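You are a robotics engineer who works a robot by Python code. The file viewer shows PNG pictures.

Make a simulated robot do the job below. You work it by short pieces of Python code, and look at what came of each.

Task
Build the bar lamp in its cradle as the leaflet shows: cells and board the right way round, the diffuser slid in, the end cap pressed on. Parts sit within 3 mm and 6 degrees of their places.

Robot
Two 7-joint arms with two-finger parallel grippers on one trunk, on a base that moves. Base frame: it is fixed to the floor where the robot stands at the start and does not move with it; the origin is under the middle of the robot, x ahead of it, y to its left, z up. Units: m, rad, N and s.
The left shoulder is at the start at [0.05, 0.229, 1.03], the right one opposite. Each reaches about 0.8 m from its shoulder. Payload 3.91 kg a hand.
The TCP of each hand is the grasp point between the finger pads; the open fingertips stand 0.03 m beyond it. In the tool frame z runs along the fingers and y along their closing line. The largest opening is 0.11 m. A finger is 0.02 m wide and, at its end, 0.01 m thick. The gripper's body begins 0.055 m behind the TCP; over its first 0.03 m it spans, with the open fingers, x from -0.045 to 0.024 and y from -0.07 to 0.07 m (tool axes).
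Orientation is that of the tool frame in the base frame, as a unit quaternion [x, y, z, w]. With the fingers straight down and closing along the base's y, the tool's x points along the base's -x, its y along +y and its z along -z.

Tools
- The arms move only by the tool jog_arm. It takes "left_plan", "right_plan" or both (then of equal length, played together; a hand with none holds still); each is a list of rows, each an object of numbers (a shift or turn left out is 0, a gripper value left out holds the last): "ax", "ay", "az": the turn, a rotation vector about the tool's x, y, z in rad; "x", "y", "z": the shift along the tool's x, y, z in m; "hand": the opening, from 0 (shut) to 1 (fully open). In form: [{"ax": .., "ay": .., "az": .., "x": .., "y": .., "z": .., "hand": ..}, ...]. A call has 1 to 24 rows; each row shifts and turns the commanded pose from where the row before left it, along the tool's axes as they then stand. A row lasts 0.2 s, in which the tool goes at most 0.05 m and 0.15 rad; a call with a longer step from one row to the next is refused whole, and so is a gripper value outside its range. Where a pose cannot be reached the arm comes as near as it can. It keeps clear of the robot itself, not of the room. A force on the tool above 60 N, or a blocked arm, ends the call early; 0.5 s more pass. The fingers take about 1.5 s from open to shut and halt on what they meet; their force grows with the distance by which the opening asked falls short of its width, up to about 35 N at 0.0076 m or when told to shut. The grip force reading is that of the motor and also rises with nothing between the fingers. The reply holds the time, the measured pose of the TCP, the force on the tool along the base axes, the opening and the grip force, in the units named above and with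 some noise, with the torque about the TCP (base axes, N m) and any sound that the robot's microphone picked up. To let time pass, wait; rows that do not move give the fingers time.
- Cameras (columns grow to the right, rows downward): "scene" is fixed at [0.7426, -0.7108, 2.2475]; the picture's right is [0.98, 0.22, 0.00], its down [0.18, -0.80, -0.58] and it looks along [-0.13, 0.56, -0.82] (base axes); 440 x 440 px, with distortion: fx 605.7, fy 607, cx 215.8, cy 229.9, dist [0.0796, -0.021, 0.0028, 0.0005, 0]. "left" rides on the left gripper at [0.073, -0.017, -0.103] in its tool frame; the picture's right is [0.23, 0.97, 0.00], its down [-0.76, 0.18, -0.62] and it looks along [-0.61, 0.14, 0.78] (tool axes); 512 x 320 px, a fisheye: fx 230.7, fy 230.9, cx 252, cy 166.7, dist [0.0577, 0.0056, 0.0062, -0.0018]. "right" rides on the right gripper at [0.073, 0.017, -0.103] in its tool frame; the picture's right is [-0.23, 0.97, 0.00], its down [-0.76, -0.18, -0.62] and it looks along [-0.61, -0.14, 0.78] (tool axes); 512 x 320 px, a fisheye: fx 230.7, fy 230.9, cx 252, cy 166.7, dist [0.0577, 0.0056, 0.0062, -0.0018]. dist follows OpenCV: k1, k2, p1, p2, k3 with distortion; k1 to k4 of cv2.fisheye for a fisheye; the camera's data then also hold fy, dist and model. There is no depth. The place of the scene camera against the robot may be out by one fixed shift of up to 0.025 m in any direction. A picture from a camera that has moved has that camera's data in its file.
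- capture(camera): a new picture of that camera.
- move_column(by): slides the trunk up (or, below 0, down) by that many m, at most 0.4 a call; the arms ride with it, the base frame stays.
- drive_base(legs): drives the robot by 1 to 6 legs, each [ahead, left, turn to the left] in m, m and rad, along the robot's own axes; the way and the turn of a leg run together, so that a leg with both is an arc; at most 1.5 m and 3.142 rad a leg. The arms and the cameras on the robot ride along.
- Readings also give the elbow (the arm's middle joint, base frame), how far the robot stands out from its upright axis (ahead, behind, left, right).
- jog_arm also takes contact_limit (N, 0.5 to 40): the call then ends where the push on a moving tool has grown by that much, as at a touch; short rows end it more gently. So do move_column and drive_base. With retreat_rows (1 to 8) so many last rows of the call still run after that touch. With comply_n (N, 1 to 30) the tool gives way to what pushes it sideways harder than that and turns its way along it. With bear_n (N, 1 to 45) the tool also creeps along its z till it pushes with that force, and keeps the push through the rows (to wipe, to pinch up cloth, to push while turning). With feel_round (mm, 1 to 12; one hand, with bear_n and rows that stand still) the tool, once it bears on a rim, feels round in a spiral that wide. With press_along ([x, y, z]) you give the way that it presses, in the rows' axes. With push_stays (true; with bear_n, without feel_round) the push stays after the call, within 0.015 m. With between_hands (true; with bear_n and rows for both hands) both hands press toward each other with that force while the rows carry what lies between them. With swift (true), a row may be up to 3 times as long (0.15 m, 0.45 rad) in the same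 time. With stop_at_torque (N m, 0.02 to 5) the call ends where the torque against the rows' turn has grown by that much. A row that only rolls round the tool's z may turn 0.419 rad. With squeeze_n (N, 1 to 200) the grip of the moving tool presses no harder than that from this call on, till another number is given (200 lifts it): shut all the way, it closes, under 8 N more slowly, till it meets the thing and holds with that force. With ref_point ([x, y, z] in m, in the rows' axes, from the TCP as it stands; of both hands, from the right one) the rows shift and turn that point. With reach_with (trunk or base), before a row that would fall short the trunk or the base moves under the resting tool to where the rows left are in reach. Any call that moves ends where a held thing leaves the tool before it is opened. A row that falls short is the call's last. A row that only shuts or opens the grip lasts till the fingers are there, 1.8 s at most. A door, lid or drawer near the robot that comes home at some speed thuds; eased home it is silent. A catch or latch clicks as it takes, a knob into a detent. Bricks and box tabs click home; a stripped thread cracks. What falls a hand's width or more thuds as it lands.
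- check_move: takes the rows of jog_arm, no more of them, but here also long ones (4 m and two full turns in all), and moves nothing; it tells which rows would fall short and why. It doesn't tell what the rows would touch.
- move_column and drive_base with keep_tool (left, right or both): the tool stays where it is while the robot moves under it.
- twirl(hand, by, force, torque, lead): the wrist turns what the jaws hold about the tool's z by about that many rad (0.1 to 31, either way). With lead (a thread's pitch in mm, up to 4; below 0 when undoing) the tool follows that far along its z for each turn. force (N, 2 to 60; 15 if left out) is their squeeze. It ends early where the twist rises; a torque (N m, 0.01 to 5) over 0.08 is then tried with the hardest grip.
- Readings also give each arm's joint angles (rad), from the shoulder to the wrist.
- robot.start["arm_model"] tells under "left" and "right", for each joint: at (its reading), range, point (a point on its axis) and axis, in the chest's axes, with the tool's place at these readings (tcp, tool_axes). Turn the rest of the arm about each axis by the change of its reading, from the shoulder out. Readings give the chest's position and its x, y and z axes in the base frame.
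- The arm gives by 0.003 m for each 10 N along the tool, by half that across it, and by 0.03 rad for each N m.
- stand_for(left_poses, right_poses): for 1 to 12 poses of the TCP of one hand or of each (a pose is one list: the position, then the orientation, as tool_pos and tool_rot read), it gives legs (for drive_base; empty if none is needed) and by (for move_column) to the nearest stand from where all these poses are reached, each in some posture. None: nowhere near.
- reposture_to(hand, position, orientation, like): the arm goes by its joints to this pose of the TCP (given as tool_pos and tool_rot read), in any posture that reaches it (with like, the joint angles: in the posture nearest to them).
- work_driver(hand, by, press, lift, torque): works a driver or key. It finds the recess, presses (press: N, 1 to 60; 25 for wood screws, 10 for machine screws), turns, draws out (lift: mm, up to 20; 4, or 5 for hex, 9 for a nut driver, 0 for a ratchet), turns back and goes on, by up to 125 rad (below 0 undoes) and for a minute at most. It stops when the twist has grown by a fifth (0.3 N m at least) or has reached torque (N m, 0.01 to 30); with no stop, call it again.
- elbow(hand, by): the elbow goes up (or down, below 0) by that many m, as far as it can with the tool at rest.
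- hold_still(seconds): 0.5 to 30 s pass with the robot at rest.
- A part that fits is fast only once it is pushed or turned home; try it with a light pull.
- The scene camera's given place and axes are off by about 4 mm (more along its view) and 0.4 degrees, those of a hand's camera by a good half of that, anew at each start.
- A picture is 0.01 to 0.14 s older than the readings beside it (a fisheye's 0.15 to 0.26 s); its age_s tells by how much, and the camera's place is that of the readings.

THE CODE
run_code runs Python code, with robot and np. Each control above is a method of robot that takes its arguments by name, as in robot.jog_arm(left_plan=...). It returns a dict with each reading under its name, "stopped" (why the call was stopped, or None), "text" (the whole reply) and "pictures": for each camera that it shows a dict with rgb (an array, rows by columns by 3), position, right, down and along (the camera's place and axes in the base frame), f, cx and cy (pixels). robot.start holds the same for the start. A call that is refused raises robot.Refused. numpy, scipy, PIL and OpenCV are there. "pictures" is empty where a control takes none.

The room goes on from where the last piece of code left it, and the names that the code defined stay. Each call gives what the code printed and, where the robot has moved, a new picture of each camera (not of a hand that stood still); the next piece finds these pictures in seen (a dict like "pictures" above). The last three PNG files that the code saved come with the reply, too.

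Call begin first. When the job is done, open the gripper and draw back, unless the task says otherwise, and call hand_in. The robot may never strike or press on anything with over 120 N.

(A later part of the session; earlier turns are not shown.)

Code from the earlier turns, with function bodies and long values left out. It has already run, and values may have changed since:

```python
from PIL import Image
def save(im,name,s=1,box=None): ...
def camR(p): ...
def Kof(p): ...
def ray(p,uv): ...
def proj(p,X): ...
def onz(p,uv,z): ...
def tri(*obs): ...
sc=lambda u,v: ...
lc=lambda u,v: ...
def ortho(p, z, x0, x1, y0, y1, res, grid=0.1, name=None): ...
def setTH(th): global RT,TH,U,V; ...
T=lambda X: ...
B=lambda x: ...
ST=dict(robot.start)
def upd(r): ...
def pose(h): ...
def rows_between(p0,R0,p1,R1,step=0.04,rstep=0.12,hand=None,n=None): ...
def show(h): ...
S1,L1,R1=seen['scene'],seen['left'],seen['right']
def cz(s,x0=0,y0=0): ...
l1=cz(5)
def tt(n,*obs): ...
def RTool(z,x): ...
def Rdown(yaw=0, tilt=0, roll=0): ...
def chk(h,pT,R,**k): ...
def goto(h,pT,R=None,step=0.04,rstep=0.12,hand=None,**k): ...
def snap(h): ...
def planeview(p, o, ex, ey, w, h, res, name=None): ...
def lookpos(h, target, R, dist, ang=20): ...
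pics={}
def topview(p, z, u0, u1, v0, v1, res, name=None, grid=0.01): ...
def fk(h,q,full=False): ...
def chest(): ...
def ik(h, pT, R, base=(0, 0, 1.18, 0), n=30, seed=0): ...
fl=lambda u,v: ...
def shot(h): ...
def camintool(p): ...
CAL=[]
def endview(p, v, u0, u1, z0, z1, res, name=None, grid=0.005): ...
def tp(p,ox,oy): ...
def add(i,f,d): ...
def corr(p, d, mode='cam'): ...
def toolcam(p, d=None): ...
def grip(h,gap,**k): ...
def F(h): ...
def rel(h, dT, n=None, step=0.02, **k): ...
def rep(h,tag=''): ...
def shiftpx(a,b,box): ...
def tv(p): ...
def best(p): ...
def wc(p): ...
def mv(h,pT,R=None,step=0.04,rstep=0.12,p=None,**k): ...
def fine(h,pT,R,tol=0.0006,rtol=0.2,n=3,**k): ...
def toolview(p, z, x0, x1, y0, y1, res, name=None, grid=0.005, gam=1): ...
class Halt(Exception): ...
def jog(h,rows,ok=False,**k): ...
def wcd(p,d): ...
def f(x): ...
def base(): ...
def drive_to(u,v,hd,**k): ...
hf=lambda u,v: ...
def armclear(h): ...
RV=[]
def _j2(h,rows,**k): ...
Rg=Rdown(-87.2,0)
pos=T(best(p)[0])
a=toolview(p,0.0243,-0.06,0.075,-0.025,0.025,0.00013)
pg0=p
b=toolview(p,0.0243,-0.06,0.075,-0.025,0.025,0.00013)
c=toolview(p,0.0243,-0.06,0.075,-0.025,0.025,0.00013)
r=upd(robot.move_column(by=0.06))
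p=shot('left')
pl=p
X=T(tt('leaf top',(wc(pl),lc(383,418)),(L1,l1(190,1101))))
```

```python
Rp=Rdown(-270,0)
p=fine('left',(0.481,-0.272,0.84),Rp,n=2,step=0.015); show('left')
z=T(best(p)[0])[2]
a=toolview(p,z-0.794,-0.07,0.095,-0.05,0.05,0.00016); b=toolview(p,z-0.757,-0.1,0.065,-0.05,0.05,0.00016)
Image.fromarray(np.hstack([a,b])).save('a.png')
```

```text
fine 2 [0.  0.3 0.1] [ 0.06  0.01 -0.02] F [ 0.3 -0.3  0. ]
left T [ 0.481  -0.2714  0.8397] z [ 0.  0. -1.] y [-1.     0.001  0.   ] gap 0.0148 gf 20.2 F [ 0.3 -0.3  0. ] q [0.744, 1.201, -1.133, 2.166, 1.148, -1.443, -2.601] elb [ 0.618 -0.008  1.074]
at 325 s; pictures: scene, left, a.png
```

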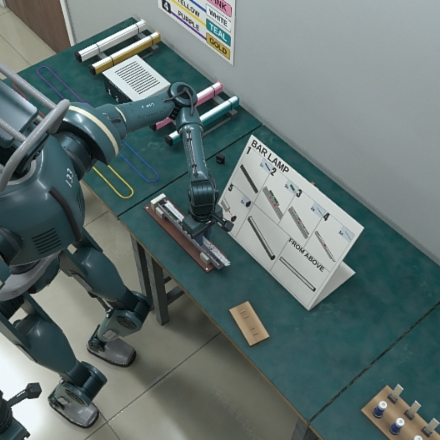

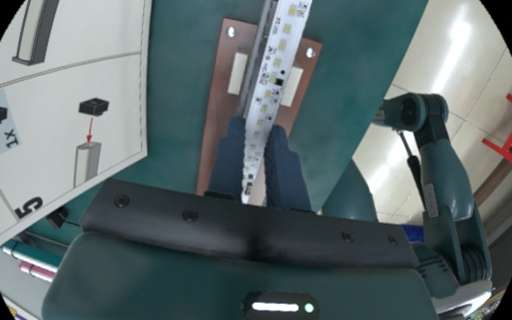

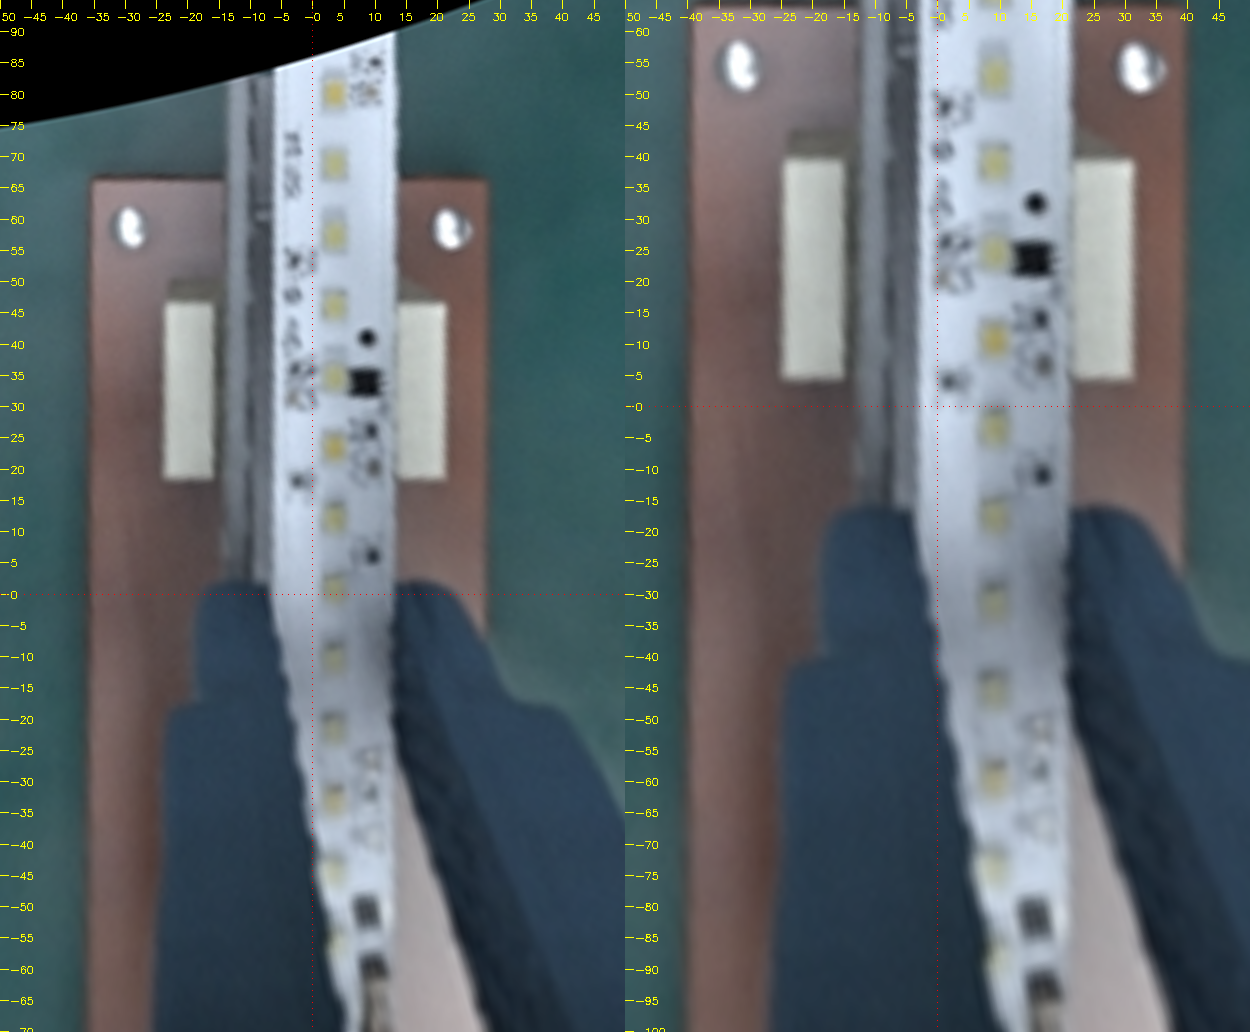

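```python
from scipy.ndimage import map_coordinates, gaussian_filter1d
def edgefit(p,cam,fn,t0,s0,s1,chan=(1,1,1),sign=0,w=0.0015,slope=0):
    # fn(s,t)->3D; finds t(s)=a+b*s of the edge near t0
    ss=np.arange(s0,s1,0.001); tt_=np.arange(-w-0.001,w+0.001,0.00005)
    g=(p['rgb'].astype(float)@np.array(chan,float))
    S,Tt=np.meshgrid(ss,tt_,indexing='ij'); Tt=Tt+t0+slope*S
    uv=proj(cam,fn(S,Tt)); im=map_coordinates(g,[uv[...,1],uv[...,0]],order=3,mode='nearest')
    im=gaussian_filter1d(im,2,axis=0); d=gaussian_filter1d(im,4,axis=1,order=1)
    d=np.abs(d) if sign==0 else d*sign
    d[:,:20]=0; d[:,-20:]=0
    i=d.argmax(1); te=[]
    for r,k in enumerate(i):
        lo,hi=max(k-12,0),k+13; ww=np.clip(d[r,lo:hi]-0.5*d[r,k],0,None); te.append((ww*Tt[r,lo:hi]).sum()/max(ww.sum(),1e-9))
    te=np.array(te); ok=(uv[:,20,1]>1)&(uv[:,-20,1]>1)&(d.max(1)>0); m=ok.copy()
    for it in range(4):
        b,a=np.polyfit(ss[m],te[m],1); r=te-a-b*ss; m=ok&(np.abs(r)<max(2.2*r[m].std(),0.00005))
    return a,b,r[m].std()
def etool(p,zt,y0,x0,x1,**k): return edgefit(p,toolcam(p),lambda s,t:np.stack([s,t,np.full_like(s,zt)],-1),y0,x0,x1,**k)
def pe(n,e,at=0): print('%-10s %.2f mm  %.3f deg  rms %.2f'%(n,(e[0]+e[1]*at)*1000,np.degrees(e[1]),e[2]*1000))
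def meas(p,z,dy=0):
    o={}
    o['b-']=etool(p,0.0243,-0.0082,0.014,0.078,sign=1); o['b+']=etool(p,0.0243,0.0082,0.014,0.078,sign=-1); o['b+long']=etool(p,0.0243,0.0082,-0.035,0.078,sign=-1)
    o['p-']=etool(p,z-0.757,-0.0396+dy,-0.08,0.058,chan=(1,-1,0),sign=1,w=0.002); o['p+']=etool(p,z-0.757,0.0396+dy,0.0,0.058,chan=(1,-1,0),sign=-1,w=0.002)
    o['k-']=etool(p,z-0.7833,-0.024+dy,0.019,0.04,sign=1); o['k+']=etool(p,z-0.7833,0.024+dy,0.019,0.04,sign=-1)
    for k,e in o.items(): pe(k,e,0.03)
    return o
o=meas(p,z)
print('housing against the plate in earlier views')
for nm,q in (('h2',pics['h2']),):
    fn=lambda zz:(lambda s,t:B(np.stack([t,s,np.full_like(s,zz)],-1)))
    pe('far lip',edgefit(q,q,fn(0.78),0.5013,-0.28,-0.13,sign=-1),-0.2); pe('near lip in',edgefit(q,q,fn(0.78),0.476,-0.28,-0.13,sign=-1),-0.2)
    pe('far plate',edgefit(q,q,fn(0.78),0.5148,-0.28,-0.13,chan=(1,-1,0),sign=-1),-0.2); pe('near plate',edgefit(q,q,fn(0.78),0.4465,-0.31,-0.22,chan=(1,-1,0),sign=1),-0.2)
```

```text
b-         -8.18 mm  0.055 deg  rms 0.02
b+         8.20 mm  0.371 deg  rms 0.19
b+long     8.25 mm  0.202 deg  rms 0.19
p-         -40.11 mm  0.250 deg  rms 0.06
p+         39.93 mm  0.138 deg  rms 0.07
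k-         -24.00 mm  0.188 deg  rms 0.03
k+         24.04 mm  0.020 deg  rms 0.01
housing against the plate in earlier views
far lip    501.08 mm  -0.240 deg  rms 0.05
near lip in 475.64 mm  -0.191 deg  rms 0.07
far plate  514.97 mm  -0.250 deg  rms 0.04
near plate 445.76 mm  -0.083 deg  rms 0.02
at 325 s; pictures: none, as the robot has not moved
```

```python
for q in (pg0,):
    pe('b-',etool(q,0.0243,-0.0082,0.014,0.072,sign=1),0.03); pe('b+',etool(q,0.0243,0.0082,0.014,0.072,sign=-1),0.03); pe('b+long',etool(q,0.0243,0.0082,-0.03,0.072,sign=-1),0.03)
    pe('b-now',etool(pl,0.0243,-0.0082,0.014,0.072,sign=1),0.03)
rel('left',(0,0,-0.011),n=4)
rel('left',(0,0,-0.003),n=3,contact_limit=2.5)
p=shot('left'); z=T(best(p)[0])[2]; print(T(best(p)[0]),F('left'))
o=meas(p,z)
a=toolview(p,z-0.794,-0.07,0.095,-0.05,0.05,0.00016); b=toolview(p,z-0.794,0.04,0.09,-0.02,0.02,0.00005)
Image.fromarray(a).save('a.png'); Image.fromarray(b).save('b.png')
```

```text
b-         -8.32 mm  0.070 deg  rms 0.03
b+         8.35 mm  -0.058 deg  rms 0.02
b+long     8.32 mm  0.020 deg  rms 0.04
b-now      -8.79 mm  1.225 deg  rms 0.21
[ 0.4816 -0.272   0.8261] [-0.1406 -0.4798 -0.6   ]
b-         -8.22 mm  0.120 deg  rms 0.02
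b+         8.13 mm  0.059 deg  rms 0.04
b+long     8.09 mm  0.146 deg  rms 0.06
p-         -39.94 mm  0.230 deg  rms 0.05
p+         40.08 mm  0.275 deg  rms 0.04
k-         -23.81 mm  0.392 deg  rms 0.02
k+         24.31 mm  0.165 deg  rms 0.01
at 328 s; pictures: scene, left, a.png, b.png
```

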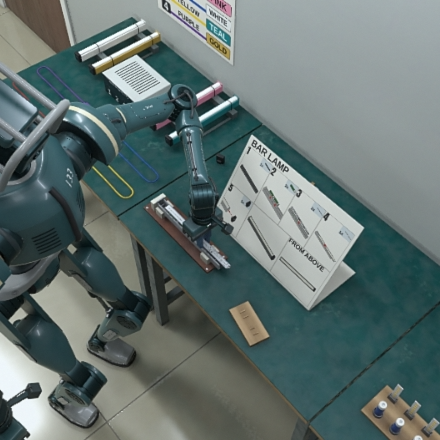

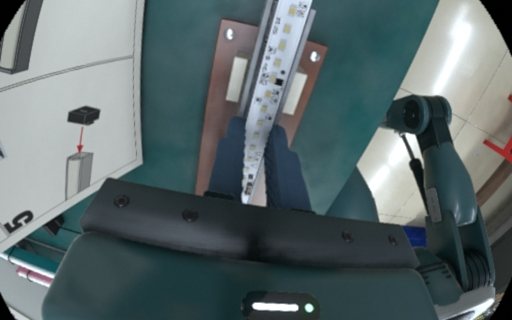

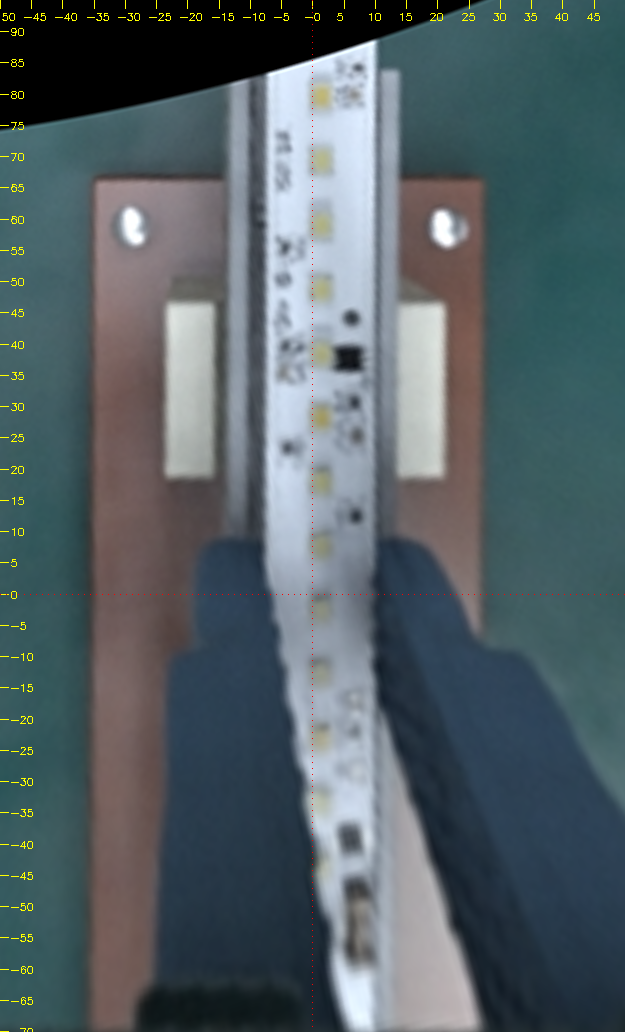

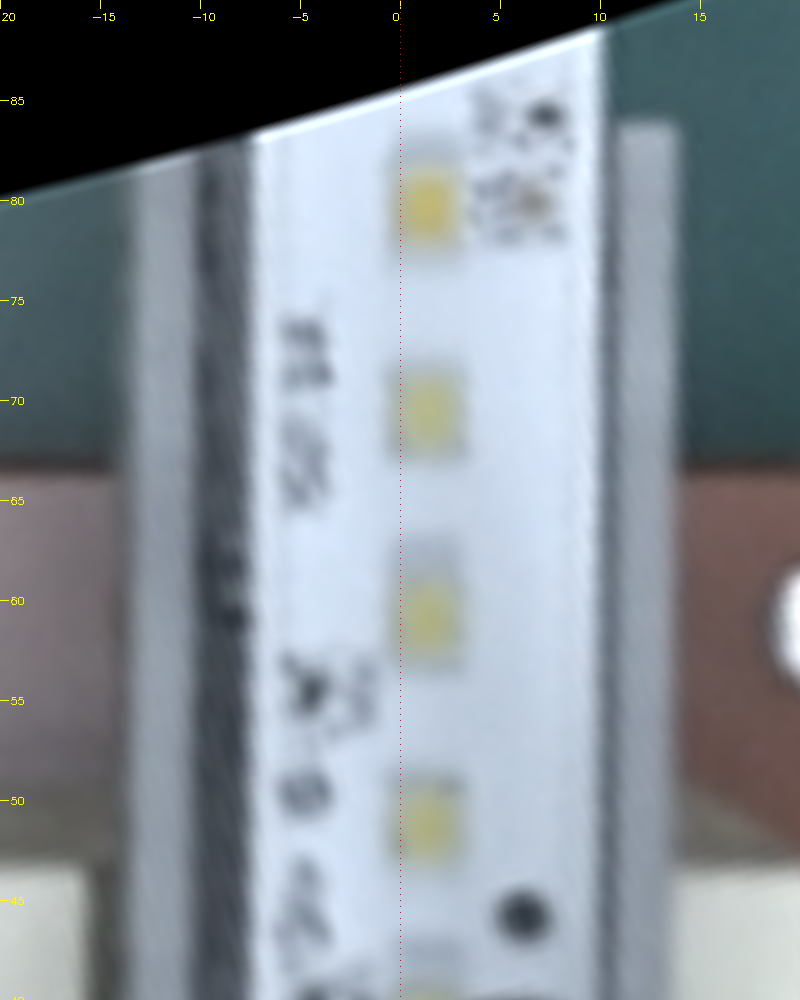

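```python
def relerr(p):
    z=T(best(p)[0])[2]
    pm=etool(p,z-0.757,-0.04,-0.08,0.058,chan=(1,-1,0),sign=1,w=0.002); pp=etool(p,z-0.757,0.04,0.0,0.058,chan=(1,-1,0),sign=-1,w=0.002)
    km=etool(p,z-0.7833,-0.024,0.019,0.04,sign=1); kp=etool(p,z-0.7833,0.024,0.019,0.04,sign=-1)
    at=lambda e:e[0]+e[1]*0.03
    c=(at(pm)+at(pp)+at(km)+at(kp))/4; sl=0.75*pm[1]+0.25*pp[1]
    c-=-0.00002; sl-=np.radians(0.06)
    return c-sl*0.03,sl,z
for it in range(6):
    y0,sl,z=relerr(p); print(it,'y0 %.2f yaw %.3f front %.2f mouth %.2f z %.4f'%(y0*1000,np.degrees(sl),(y0-0.173*sl)*1000,(y0+0.084*sl)*1000,z),F('left').round(1))
    if abs(y0-0.173*sl)<0.00025 and abs(y0+0.084*sl)<0.00025 and it>0: break
    jog('left',[dict(y=float(y0*0.8),az=float(sl*0.8),z=0.001 if it==0 else 0.0),{}])
    p=shot('left')
```

```text
0 y0 0.09 yaw 0.181 front -0.46 mouth 0.35 z 0.8261 [-0.1 -0.5 -0.6]
1 y0 0.02 yaw 0.181 front -0.53 mouth 0.29 z 0.8249 [-0.1  0.4  1. ]
2 y0 0.08 yaw 0.162 front -0.41 mouth 0.32 z 0.8249 [-0.2 -0.6  0. ]
3 y0 -0.01 yaw -0.299 front 0.89 mouth -0.45 z 0.8242 [ 0.2  0.2 -0.7]
4 y0 0.06 yaw 0.174 front -0.47 mouth 0.31 z 0.8241 [0.1 0.1 0.6]
5 y0 0.00 yaw 0.179 front -0.54 mouth 0.27 z 0.8241 [-0.3  0.1  0.2]
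at 334 s; pictures: scene
```

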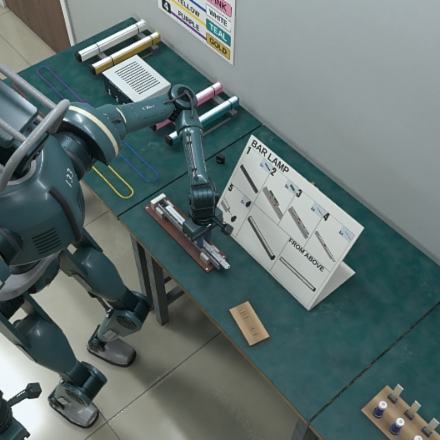

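```python
y0,sl,z=relerr(p); print('y0 %.2f yaw %.3f z %.4f'%(y0*1000,np.degrees(sl),z),ST['left_joint angles'])
for it,dx in enumerate((-0.001,-0.001,-0.001,0.001,0.001,0.001,0.001,0.001)):
    jog('left',[dict(x=dx,y=float(y0*0.8),z=float(np.clip(z-0.825,-0.001,0.001))),{}])
    p=shot('left'); y0,sl,z=relerr(p)
    print(it,'y0 %.2f yaw %.3f front %.2f mouth %.2f z %.4f v %.4f'%(y0*1000,np.degrees(sl),(y0-0.173*sl)*1000,(y0+0.084*sl)*1000,z,T(best(p)[0])[1]),ST['left_joint angles'])
    if abs(y0-0.173*sl)<0.00025 and abs(y0+0.084*sl)<0.00025: break
```

```text
y0 0.00 yaw -0.364 z 0.8240 [0.719, 1.187, -1.15, 2.14, 1.115, -1.412, -2.615]
0 y0 0.72 yaw -0.349 front 1.77 mouth 0.21 z 0.8249 v -0.2708 [0.719, 1.192, -1.148, 2.143, 1.117, -1.412, -2.616]
1 y0 0.01 yaw -0.330 front 1.01 mouth -0.48 z 0.8259 v -0.2702 [0.719, 1.192, -1.148, 2.145, 1.117, -1.412, -2.615]
2 y0 -0.40 yaw -0.299 front 0.51 mouth -0.83 z 0.8247 v -0.2693 [0.714, 1.196, -1.15, 2.15, 1.114, -1.408, -2.611]
3 y0 -0.35 yaw -0.361 front 0.74 mouth -0.87 z 0.8240 v -0.2702 [0.716, 1.192, -1.15, 2.145, 1.114, -1.41, -2.613]
4 y0 0.55 yaw -0.343 front 1.59 mouth 0.05 z 0.8257 v -0.2707 [0.719, 1.192, -1.148, 2.143, 1.117, -1.412, -2.616]
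5 y0 -0.30 yaw -0.308 front 0.63 mouth -0.75 z 0.8251 v -0.2719 [0.721, 1.187, -1.148, 2.143, 1.117, -1.414, -2.615]
6 y0 -0.29 yaw -0.320 front 0.68 mouth -0.76 z 0.8250 v -0.2728 [0.721, 1.183, -1.148, 2.14, 1.115, -1.415, -2.615]
7 y0 0.40 yaw -0.280 front 1.24 mouth -0.02 z 0.8247 v -0.2734 [0.723, 1.183, -1.148, 2.136, 1.117, -1.415, -2.618]
at 342 s; pictures: scene
```

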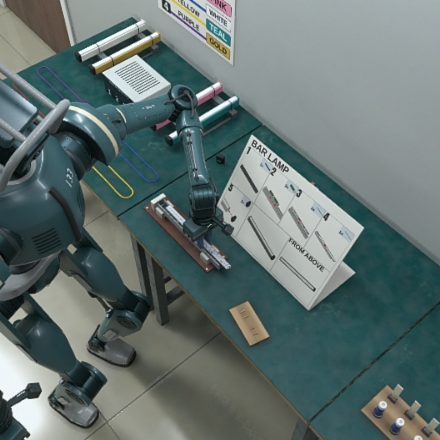

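```python
rel('left',(0,0,0.012),n=3)
p=shot('left'); y0,sl,z=relerr(p); print('y0 %.2f yaw %.3f z %.4f'%(y0*1000,np.degrees(sl),z),base())
r=upd(robot.drive_base(legs=[[0,0,float(-sl)]])); print(r['stopped'],base(),ST['robot x, y, heading'])
p=shot('left'); z=T(best(p)[0])[2]; print(T(best(p)[0])); show('left')
toolview(p,z-0.757,-0.1,0.065,-0.05,0.05,0.00016,'a.png')
y0,sl,z=relerr(p); print('y0 %.2f yaw %.3f z %.4f'%(y0*1000,np.degrees(sl),z))
```

```text
y0 0.08 yaw -0.350 z 0.8376 (np.float64(0.09205756083325148), np.float64(-0.06763235537397912), np.float64(-67.52394487827058))
None (np.float64(0.09219753633019792), np.float64(-0.06765252615122243), np.float64(-67.23746598070517)) [0.1098, 0.0304, -0.245]
[ 0.4826 -0.2719  0.8362]
left T [ 0.4822 -0.2706  0.8359] z [-0.001  0.002 -1.   ] y [-1.     0.005  0.001] gap 0.0148 gf 20.6 F [ 0.3 -0.9 -0.5] q [0.738, 1.194, -1.134, 2.157, 1.14, -1.44, -2.613] elb [ 0.617 -0.003  1.074]
y0 0.82 yaw -0.037 z 0.8362
at 345 s; pictures: scene, left, a.png
```

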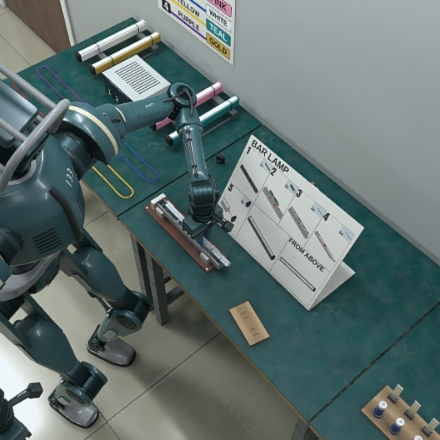

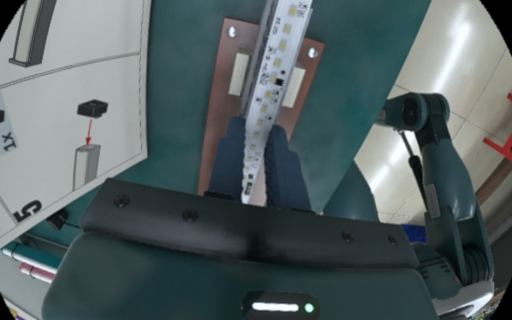

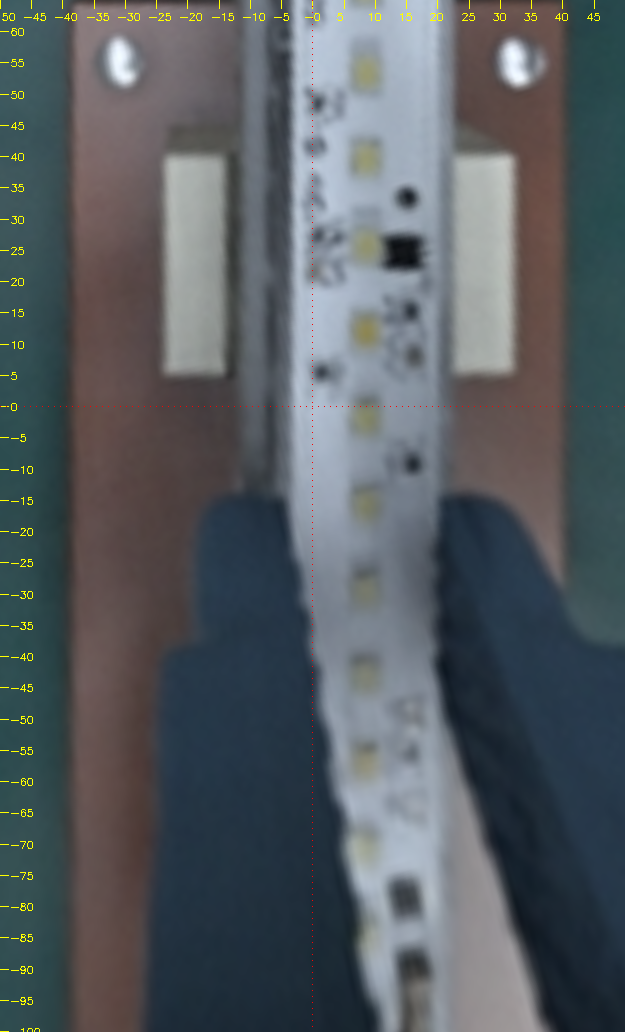

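```python
jog('left',[dict(y=0.0007,z=0.004),dict(z=0.004),dict(z=0.003),{}])
p=shot('left')
for it in range(8):
    y0,sl,z=relerr(p)
    print(it,'y0 %.2f yaw %.3f front %.2f mouth %.2f z %.4f v %.4f'%(y0*1000,np.degrees(sl),(y0-0.173*sl)*1000,(y0+0.084*sl)*1000,z,T(best(p)[0])[1]),F('left').round(1))
    if abs(y0-0.173*sl)<0.00022 and abs(y0+0.084*sl)<0.00022 and z<0.8258: break
    jog('left',[dict(x=0.0006 if it%3==2 else 0.0,y=float((y0-0.045*sl)*0.8),z=float(np.clip(z-0.8248,-0.001,0.001))),{}])
    p=shot('left')
o=meas(p,z)
```

```text
0 y0 -0.21 yaw -0.060 front -0.03 mouth -0.30 z 0.8256 v -0.2709 [ 0.9  0.7 -0.2]
1 y0 0.09 yaw -0.043 front 0.22 mouth 0.03 z 0.8251 v -0.2715 [ 0.3  0.6 -0.1]
2 y0 -0.03 yaw -0.049 front 0.11 mouth -0.11 z 0.8251 v -0.2715 [0.1 0.1 0. ]
b-         -8.21 mm  0.121 deg  rms 0.02
b+         8.12 mm  0.055 deg  rms 0.03
b+long     8.09 mm  0.125 deg  rms 0.05
p-         -40.17 mm  -0.002 deg  rms 0.05
p+         39.88 mm  0.051 deg  rms 0.04
k-         -24.09 mm  0.135 deg  rms 0.01
k+         24.05 mm  0.012 deg  rms 0.01
at 348 s; pictures: scene, left
```

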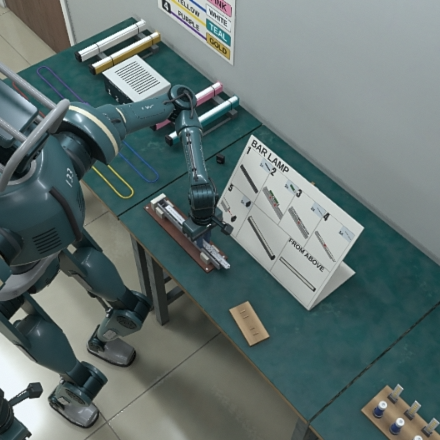

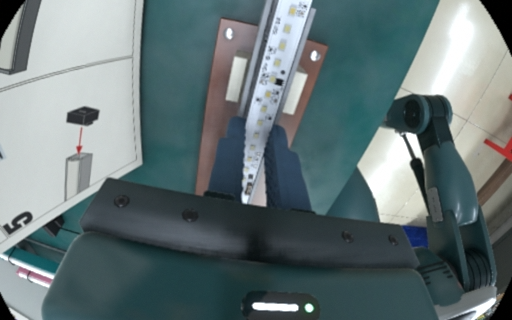

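```python
r=jog('left',[dict(hand=0.022/0.11),{},{}],ok=True); show('left')
p=shot('left'); toolview(p,T(best(p)[0])[2]-0.788,-0.07,0.095,-0.03,0.03,0.00016,'a.png')
rel('left',(0,0,0.02),n=3); grip('left',0.08)
BV=[]
for v in (-0.33,-0.23,-0.13):
    mv('left',np.array((0.465,v,0.845)),Rdown(-270,0),step=0.03); p=shot('left'); BV.append(p); print(T(wc(p)['position']))
ims=[topview(wc(p),0.788,0.46,0.505,-0.40,-0.05,0.00024) for p in BV]
Image.fromarray(np.vstack(ims)).save('b.png')
```

```text
left T [ 0.4815 -0.2712  0.8255] z [-0.001  0.002 -1.   ] y [-1.     0.005  0.001] gap 0.0221 gf 0.1 F [-0.8  0.1  0.2] q [0.719, 1.18, -1.148, 2.138, 1.114, -1.417, -2.613] elb [ 0.616 -0.007  1.069]
[ 0.4841 -0.405   0.9502]
[ 0.4841 -0.305   0.9504]
['left hand out of reach, approached as far as the arm can: row 4 (row 4: joint 4 at its end (1 is at the shoulder); short by 0.013 m and 0.0 rad)']
[ 0.4861 -0.2186  0.9487]
at 358 s; pictures: scene, left, a.png, b.png
```

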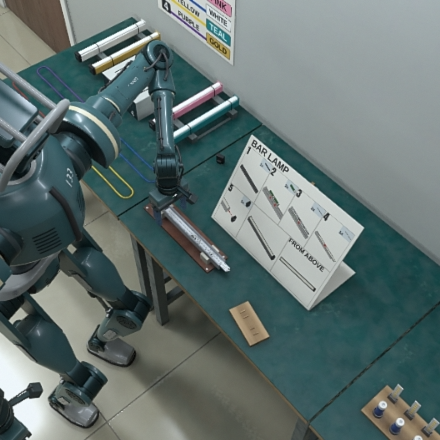

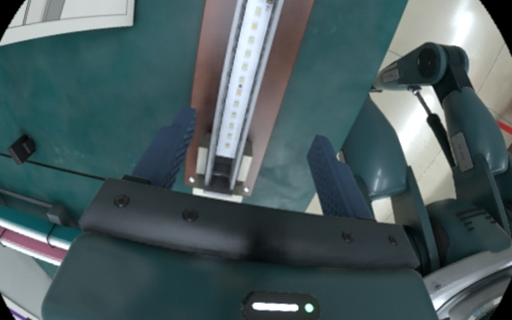

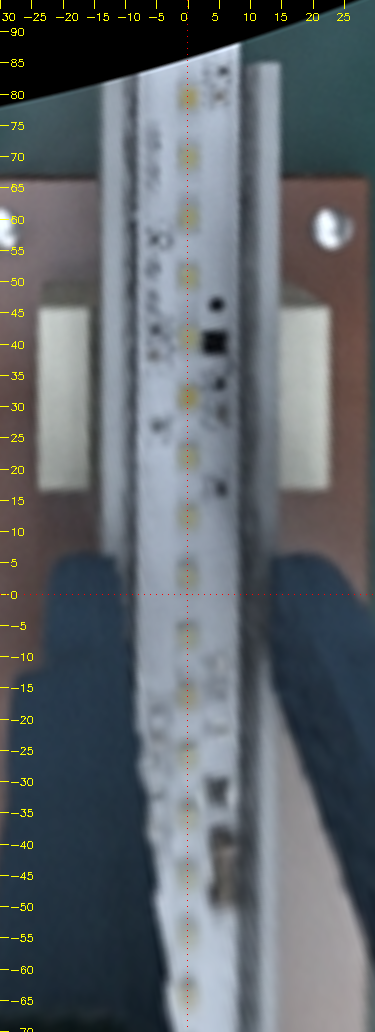

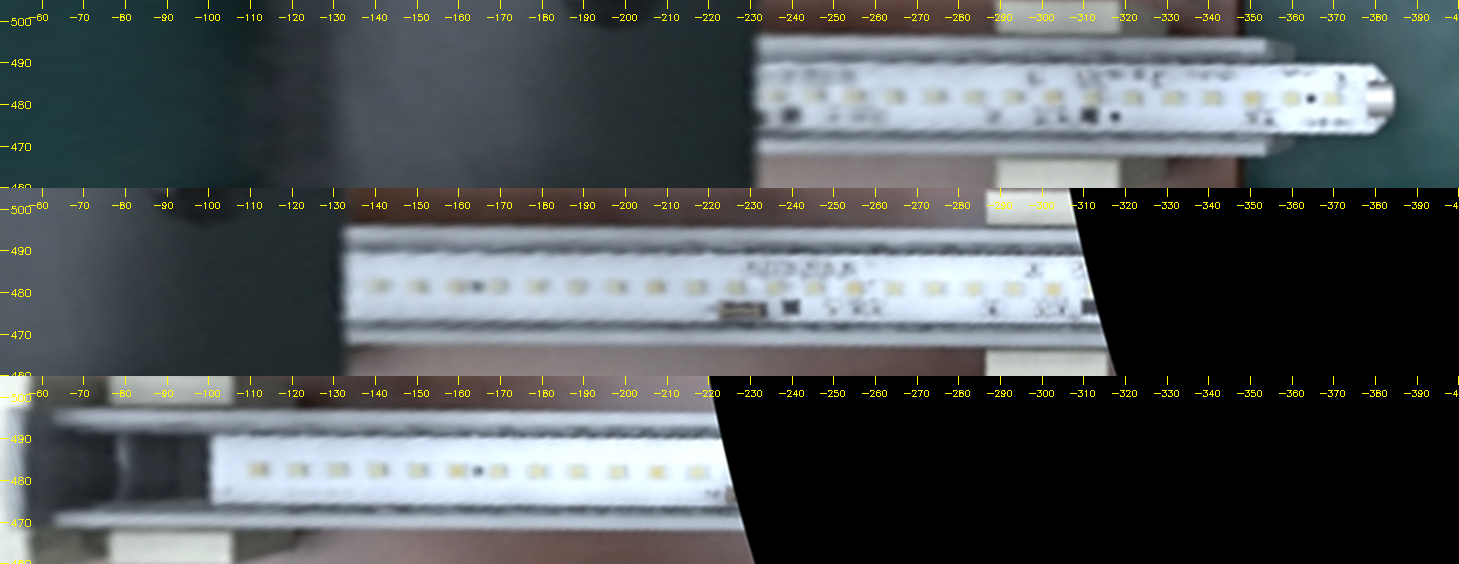

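```python
mv('left',np.array((0.47,-0.30,0.88)),Rdown(-270,0),step=0.03)
grip('left',0.030,squeeze_n=20)
mv('left',np.array((0.49,-0.38,0.88)),Rdown(-180,0))
Rq=Rdown(-90,0)
mv('left',np.array((0.5018,-0.405,0.86)),Rq)
p=fine('left',(0.5018,-0.405,0.826),Rq,n=2,step=0.015); show('left')
toolview(p,T(best(p)[0])[2]-0.788,-0.02,0.085,-0.05,0.02,0.00012,'a.png');
```

```text
fine 2 [-0.6 -1.6  0.1] [ 0.09 -0.23 -0.43] F [ 0.2 -0.2  0.2]
left T [ 0.5017 -0.406   0.826 ] z [ 0.003  0.003 -1.   ] y [ 1.    -0.007  0.003] gap 0.0301 gf 0.1 F [ 0.2 -0.2  0.2] q [0.7, 0.688, -0.787, 1.642, 0.935, -1.73, 0.241] elb [ 0.558 -0.114  0.979]
at 373 s; pictures: scene, left, a.png
```

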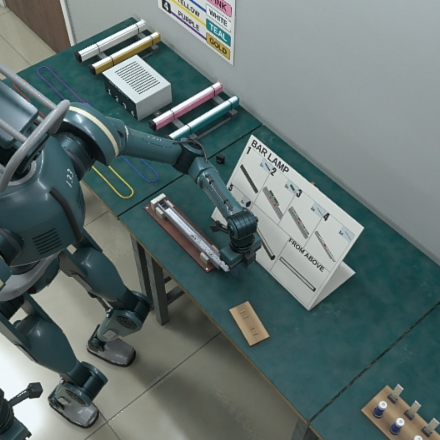

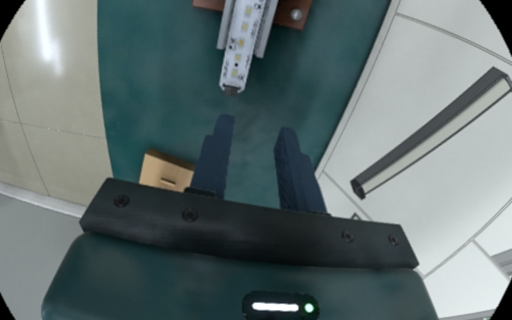

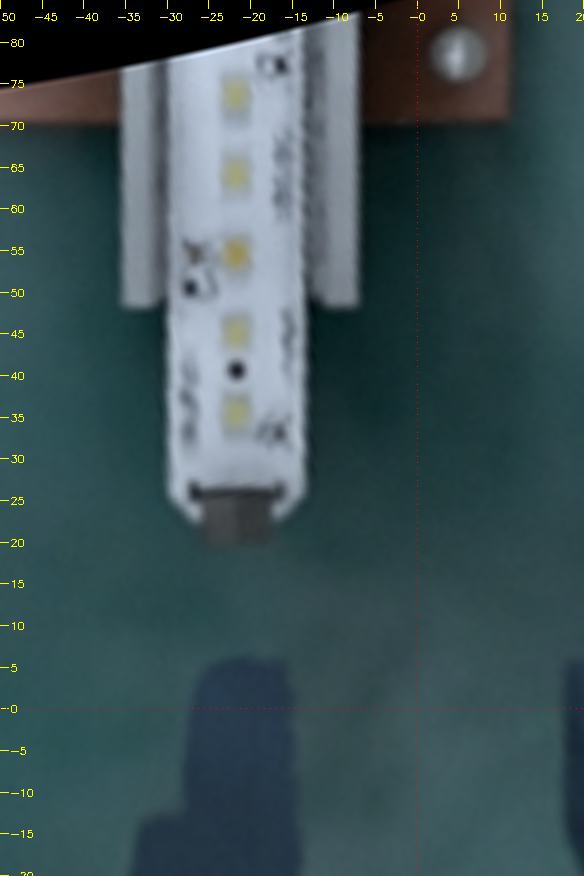

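```python
jog('left',[dict(y=-0.0005,z=0.007),dict(y=-0.0005,z=0.007)])
jog('left',[dict(x=0.008)])
r=jog('left',[dict(x=0.0014)]*20,contact_limit=3.0); show('left')
p=shot('left'); print(T(best(p)[0]),F('left'))
toolview(p,T(best(p)[0])[2]-0.788,-0.01,0.06,-0.05,0.02,0.0001,'a.png');
```

```text
left T [ 0.5004 -0.37    0.8121] z [ 0.005  0.004 -1.   ] y [ 1.    -0.007  0.005] gap 0.0301 gf 0.0 F [-0.7 -0.   0.4] q [0.595, 0.775, -0.766, 1.761, 0.942, -1.689, 0.272] elb [ 0.569 -0.078  0.983]
[ 0.5006 -0.3703  0.8121] [-0.4199  0.0605  0.5   ]
at 379 s; pictures: scene, left, a.png
```

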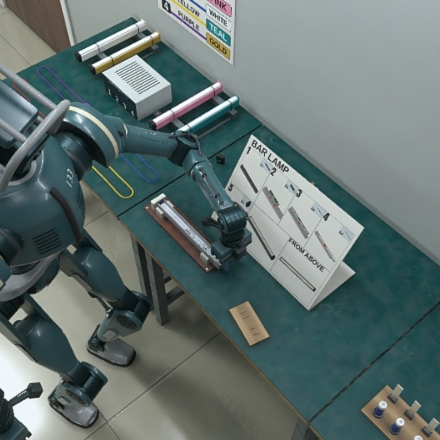

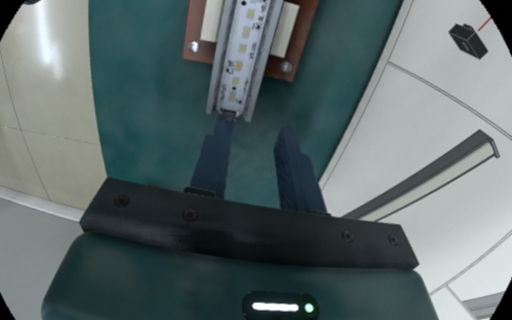

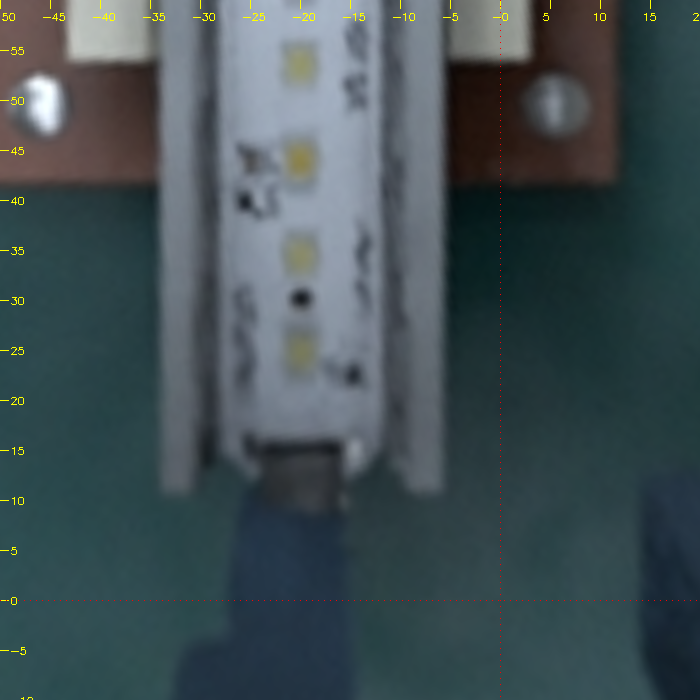

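```python
r=jog('left',[dict(x=0.0007)]*8,contact_limit=2.5); show('left')
jog('left',[dict(x=-0.004),dict(x=-0.004),dict(z=-0.015),dict(z=-0.015)])
mv('left',np.array((0.50,-0.425,0.84)),Rq); p=shot('left'); print(T(wc(p)['position']))
a=topview(wc(p),0.79,0.46,0.505,-0.375,-0.315,0.00008)
grip('left',0.07)
mv('left',np.array((0.50,-0.30,0.85)),Rq); mv('left',np.array((0.52,-0.165,0.845)),Rq); p=shot('left'); print(T(wc(p)['position'])); show('left')
b=topview(wc(p),0.789,0.46,0.505,-0.12,-0.06,0.00008)
Image.fromarray(np.hstack([b,a])).save('a.png')
```

```text
left T [ 0.5016 -0.3648  0.8124] z [ 0.005  0.004 -1.   ] y [ 1.    -0.007  0.005] gap 0.0301 gf 0.1 F [-0.8  0.1 -0.8] q [0.581, 0.791, -0.761, 1.782, 0.946, -1.686, 0.279] elb [ 0.567 -0.073  0.98 ]
[ 0.4813 -0.3508  0.946 ]
[ 0.5005 -0.0898  0.9509]
left T [ 0.5201 -0.1647  0.8471] z [ 0.001 -0.002 -1.   ] y [1.    0.001 0.001] gap 0.0703 gf 0.0 F [ 0.2  0.4 -0.4] q [0.007, 1.691, -0.62, 2.347, 1.199, -1.054, 0.445] elb [0.613 0.077 1.192]
at 389 s; pictures: scene, left, a.png
```

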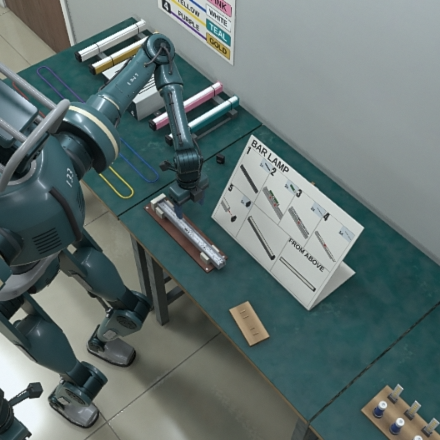

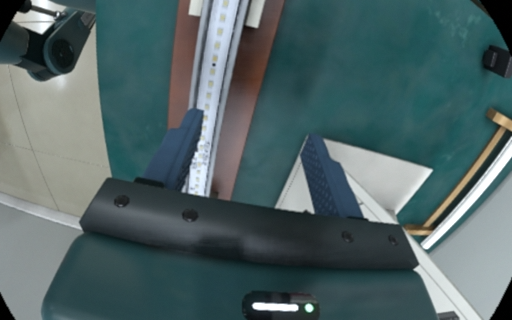

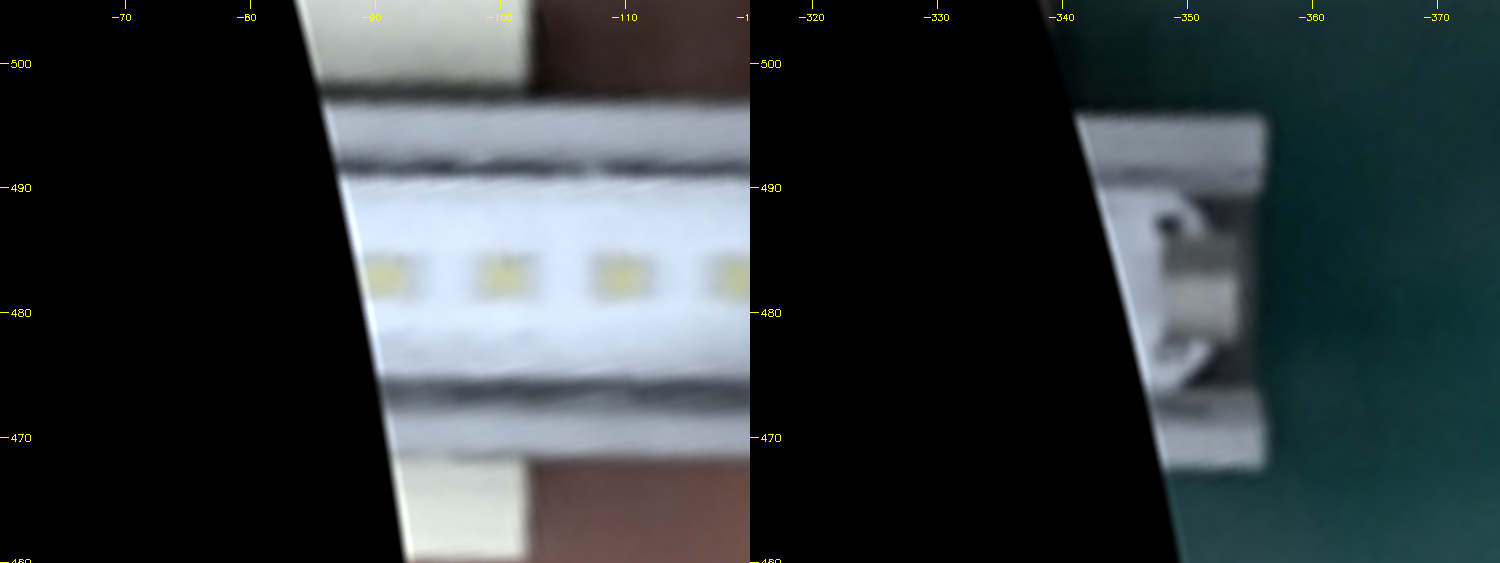

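```python
mv('left',np.array((0.545,-0.075,0.85)),Rdown(-15,0)); p=shot('left'); print(T(wc(p)['position'])); show('left')
topview(wc(p),0.789,0.455,0.51,-0.12,-0.04,0.00008,'a.png')
mv('left',np.array((0.60,-0.05,0.92)),Rdown(-87.2,0))
r=upd(robot.move_column(by=-0.055)); print(r['stopped'],ST['chest position']); show('left')
mv('left',np.array((0.78,-0.05,0.90)),Rdown(-87.2,0))
grip('left',0.036)
Rg=Rdown(-87.2,0)
p=fine('left',(0.8785,-0.115,0.83),Rg,n=2,step=0.025); show('left'); print(armclear('left'))
toolview(p,T(best(p)[0])[2]-0.764,-0.06,0.075,-0.035,0.035,0.00013,'b.png');
```

```text
[ 0.4669 -0.0736  0.9541]
left T [ 0.5455 -0.0747  0.849 ] z [ 0.003  0.001 -1.   ] y [0.265 0.964 0.001] gap 0.0703 gf 0.1 F [ 0.6 -0.7  0.5] q [0.154, 2.037, -1.098, 2.396, 1.169, -0.625, 1.634] elb [0.581 0.093 1.29 ]
None [0.1093, 0.0309, 1.1122]
left T [ 0.5997 -0.0507  0.8667] z [-0.003  0.003 -1.   ] y [ 0.998  0.058 -0.003] gap 0.0703 gf 0.1 F [ 0.2  0.4 -0.7] q [0.255, 2.316, -1.124, 2.302, 1.819, -0.588, -0.274] elb [0.528 0.106 1.301]
fine 2 [ 0.4 -0.3  0.4] [ 0.04 -0.07 -0.14] F [ 0.3  0.1 -0.4]
left T [ 0.8794 -0.1151  0.83  ] z [ 0.001  0.003 -1.   ] y [0.999 0.047 0.001] gap 0.0361 gf 0.1 F [ 0.3  0.1 -0.4] q [0.499, 1.321, -0.414, 0.867, 1.339, -1.504, -0.932] elb [0.62  0.032 1.046]
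forearm 0.135 hand 0.160
at 404 s; pictures: scene, right, left, a.png, b.png
```

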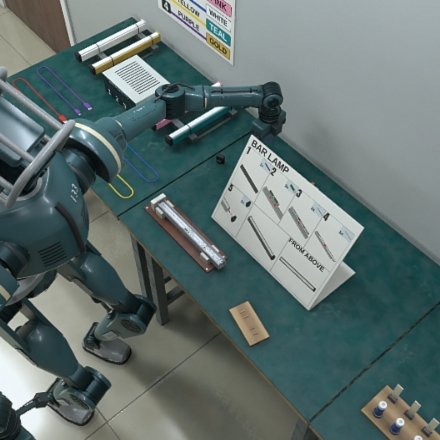

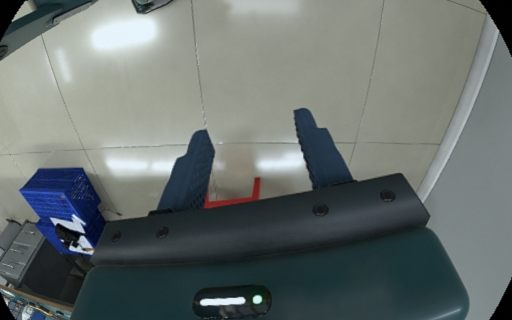

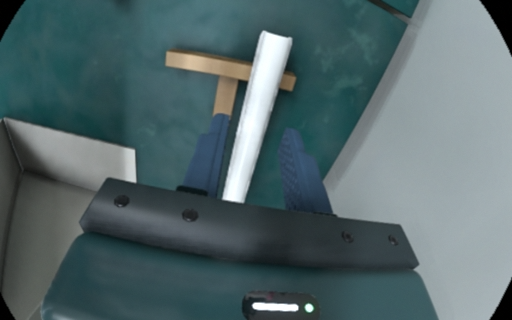

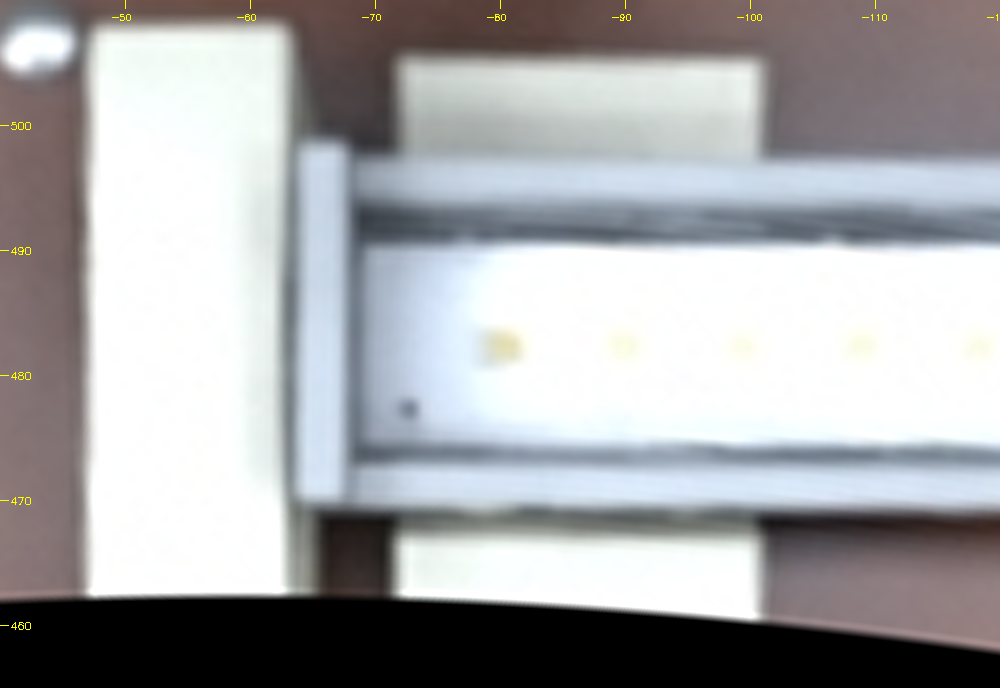

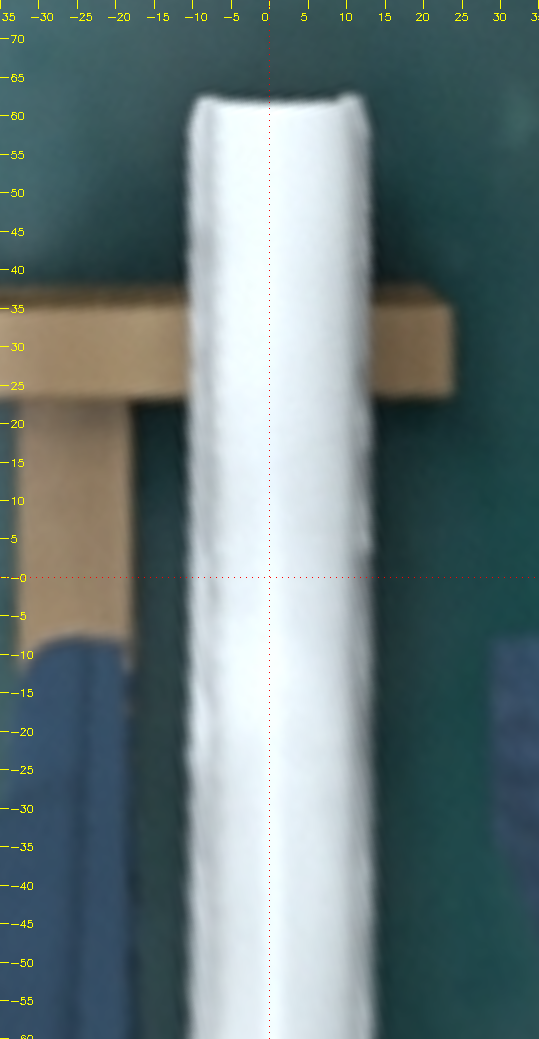

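```python
q=wc(CAL[6]); im=endview(q,-0.3558,0.462,0.50,0.765,0.80,0.00004,grid=0.002)
g=im.astype(float); g=np.clip((g-40)*1.9,0,255).astype(np.uint8); Image.fromarray(g).save('a.png')
q=wc(RV[4]); im=endview(q,-0.0525,0.858,0.896,0.755,0.78,0.00004,grid=0.002); Image.fromarray(im).save('b.png')
q=wc(CAL[3]); print(T(q['position'])); im=topview(q,0.794,0.46,0.50,-0.362,-0.322,0.00005,grid=0.002); Image.fromarray(np.clip((im.astype(float)-40)*1.6,0,255).astype(np.uint8)).save('c.png')
```

```text
[ 0.5241 -0.3486  0.9464]
at 404 s; pictures: a.png, b.png, c.png
```

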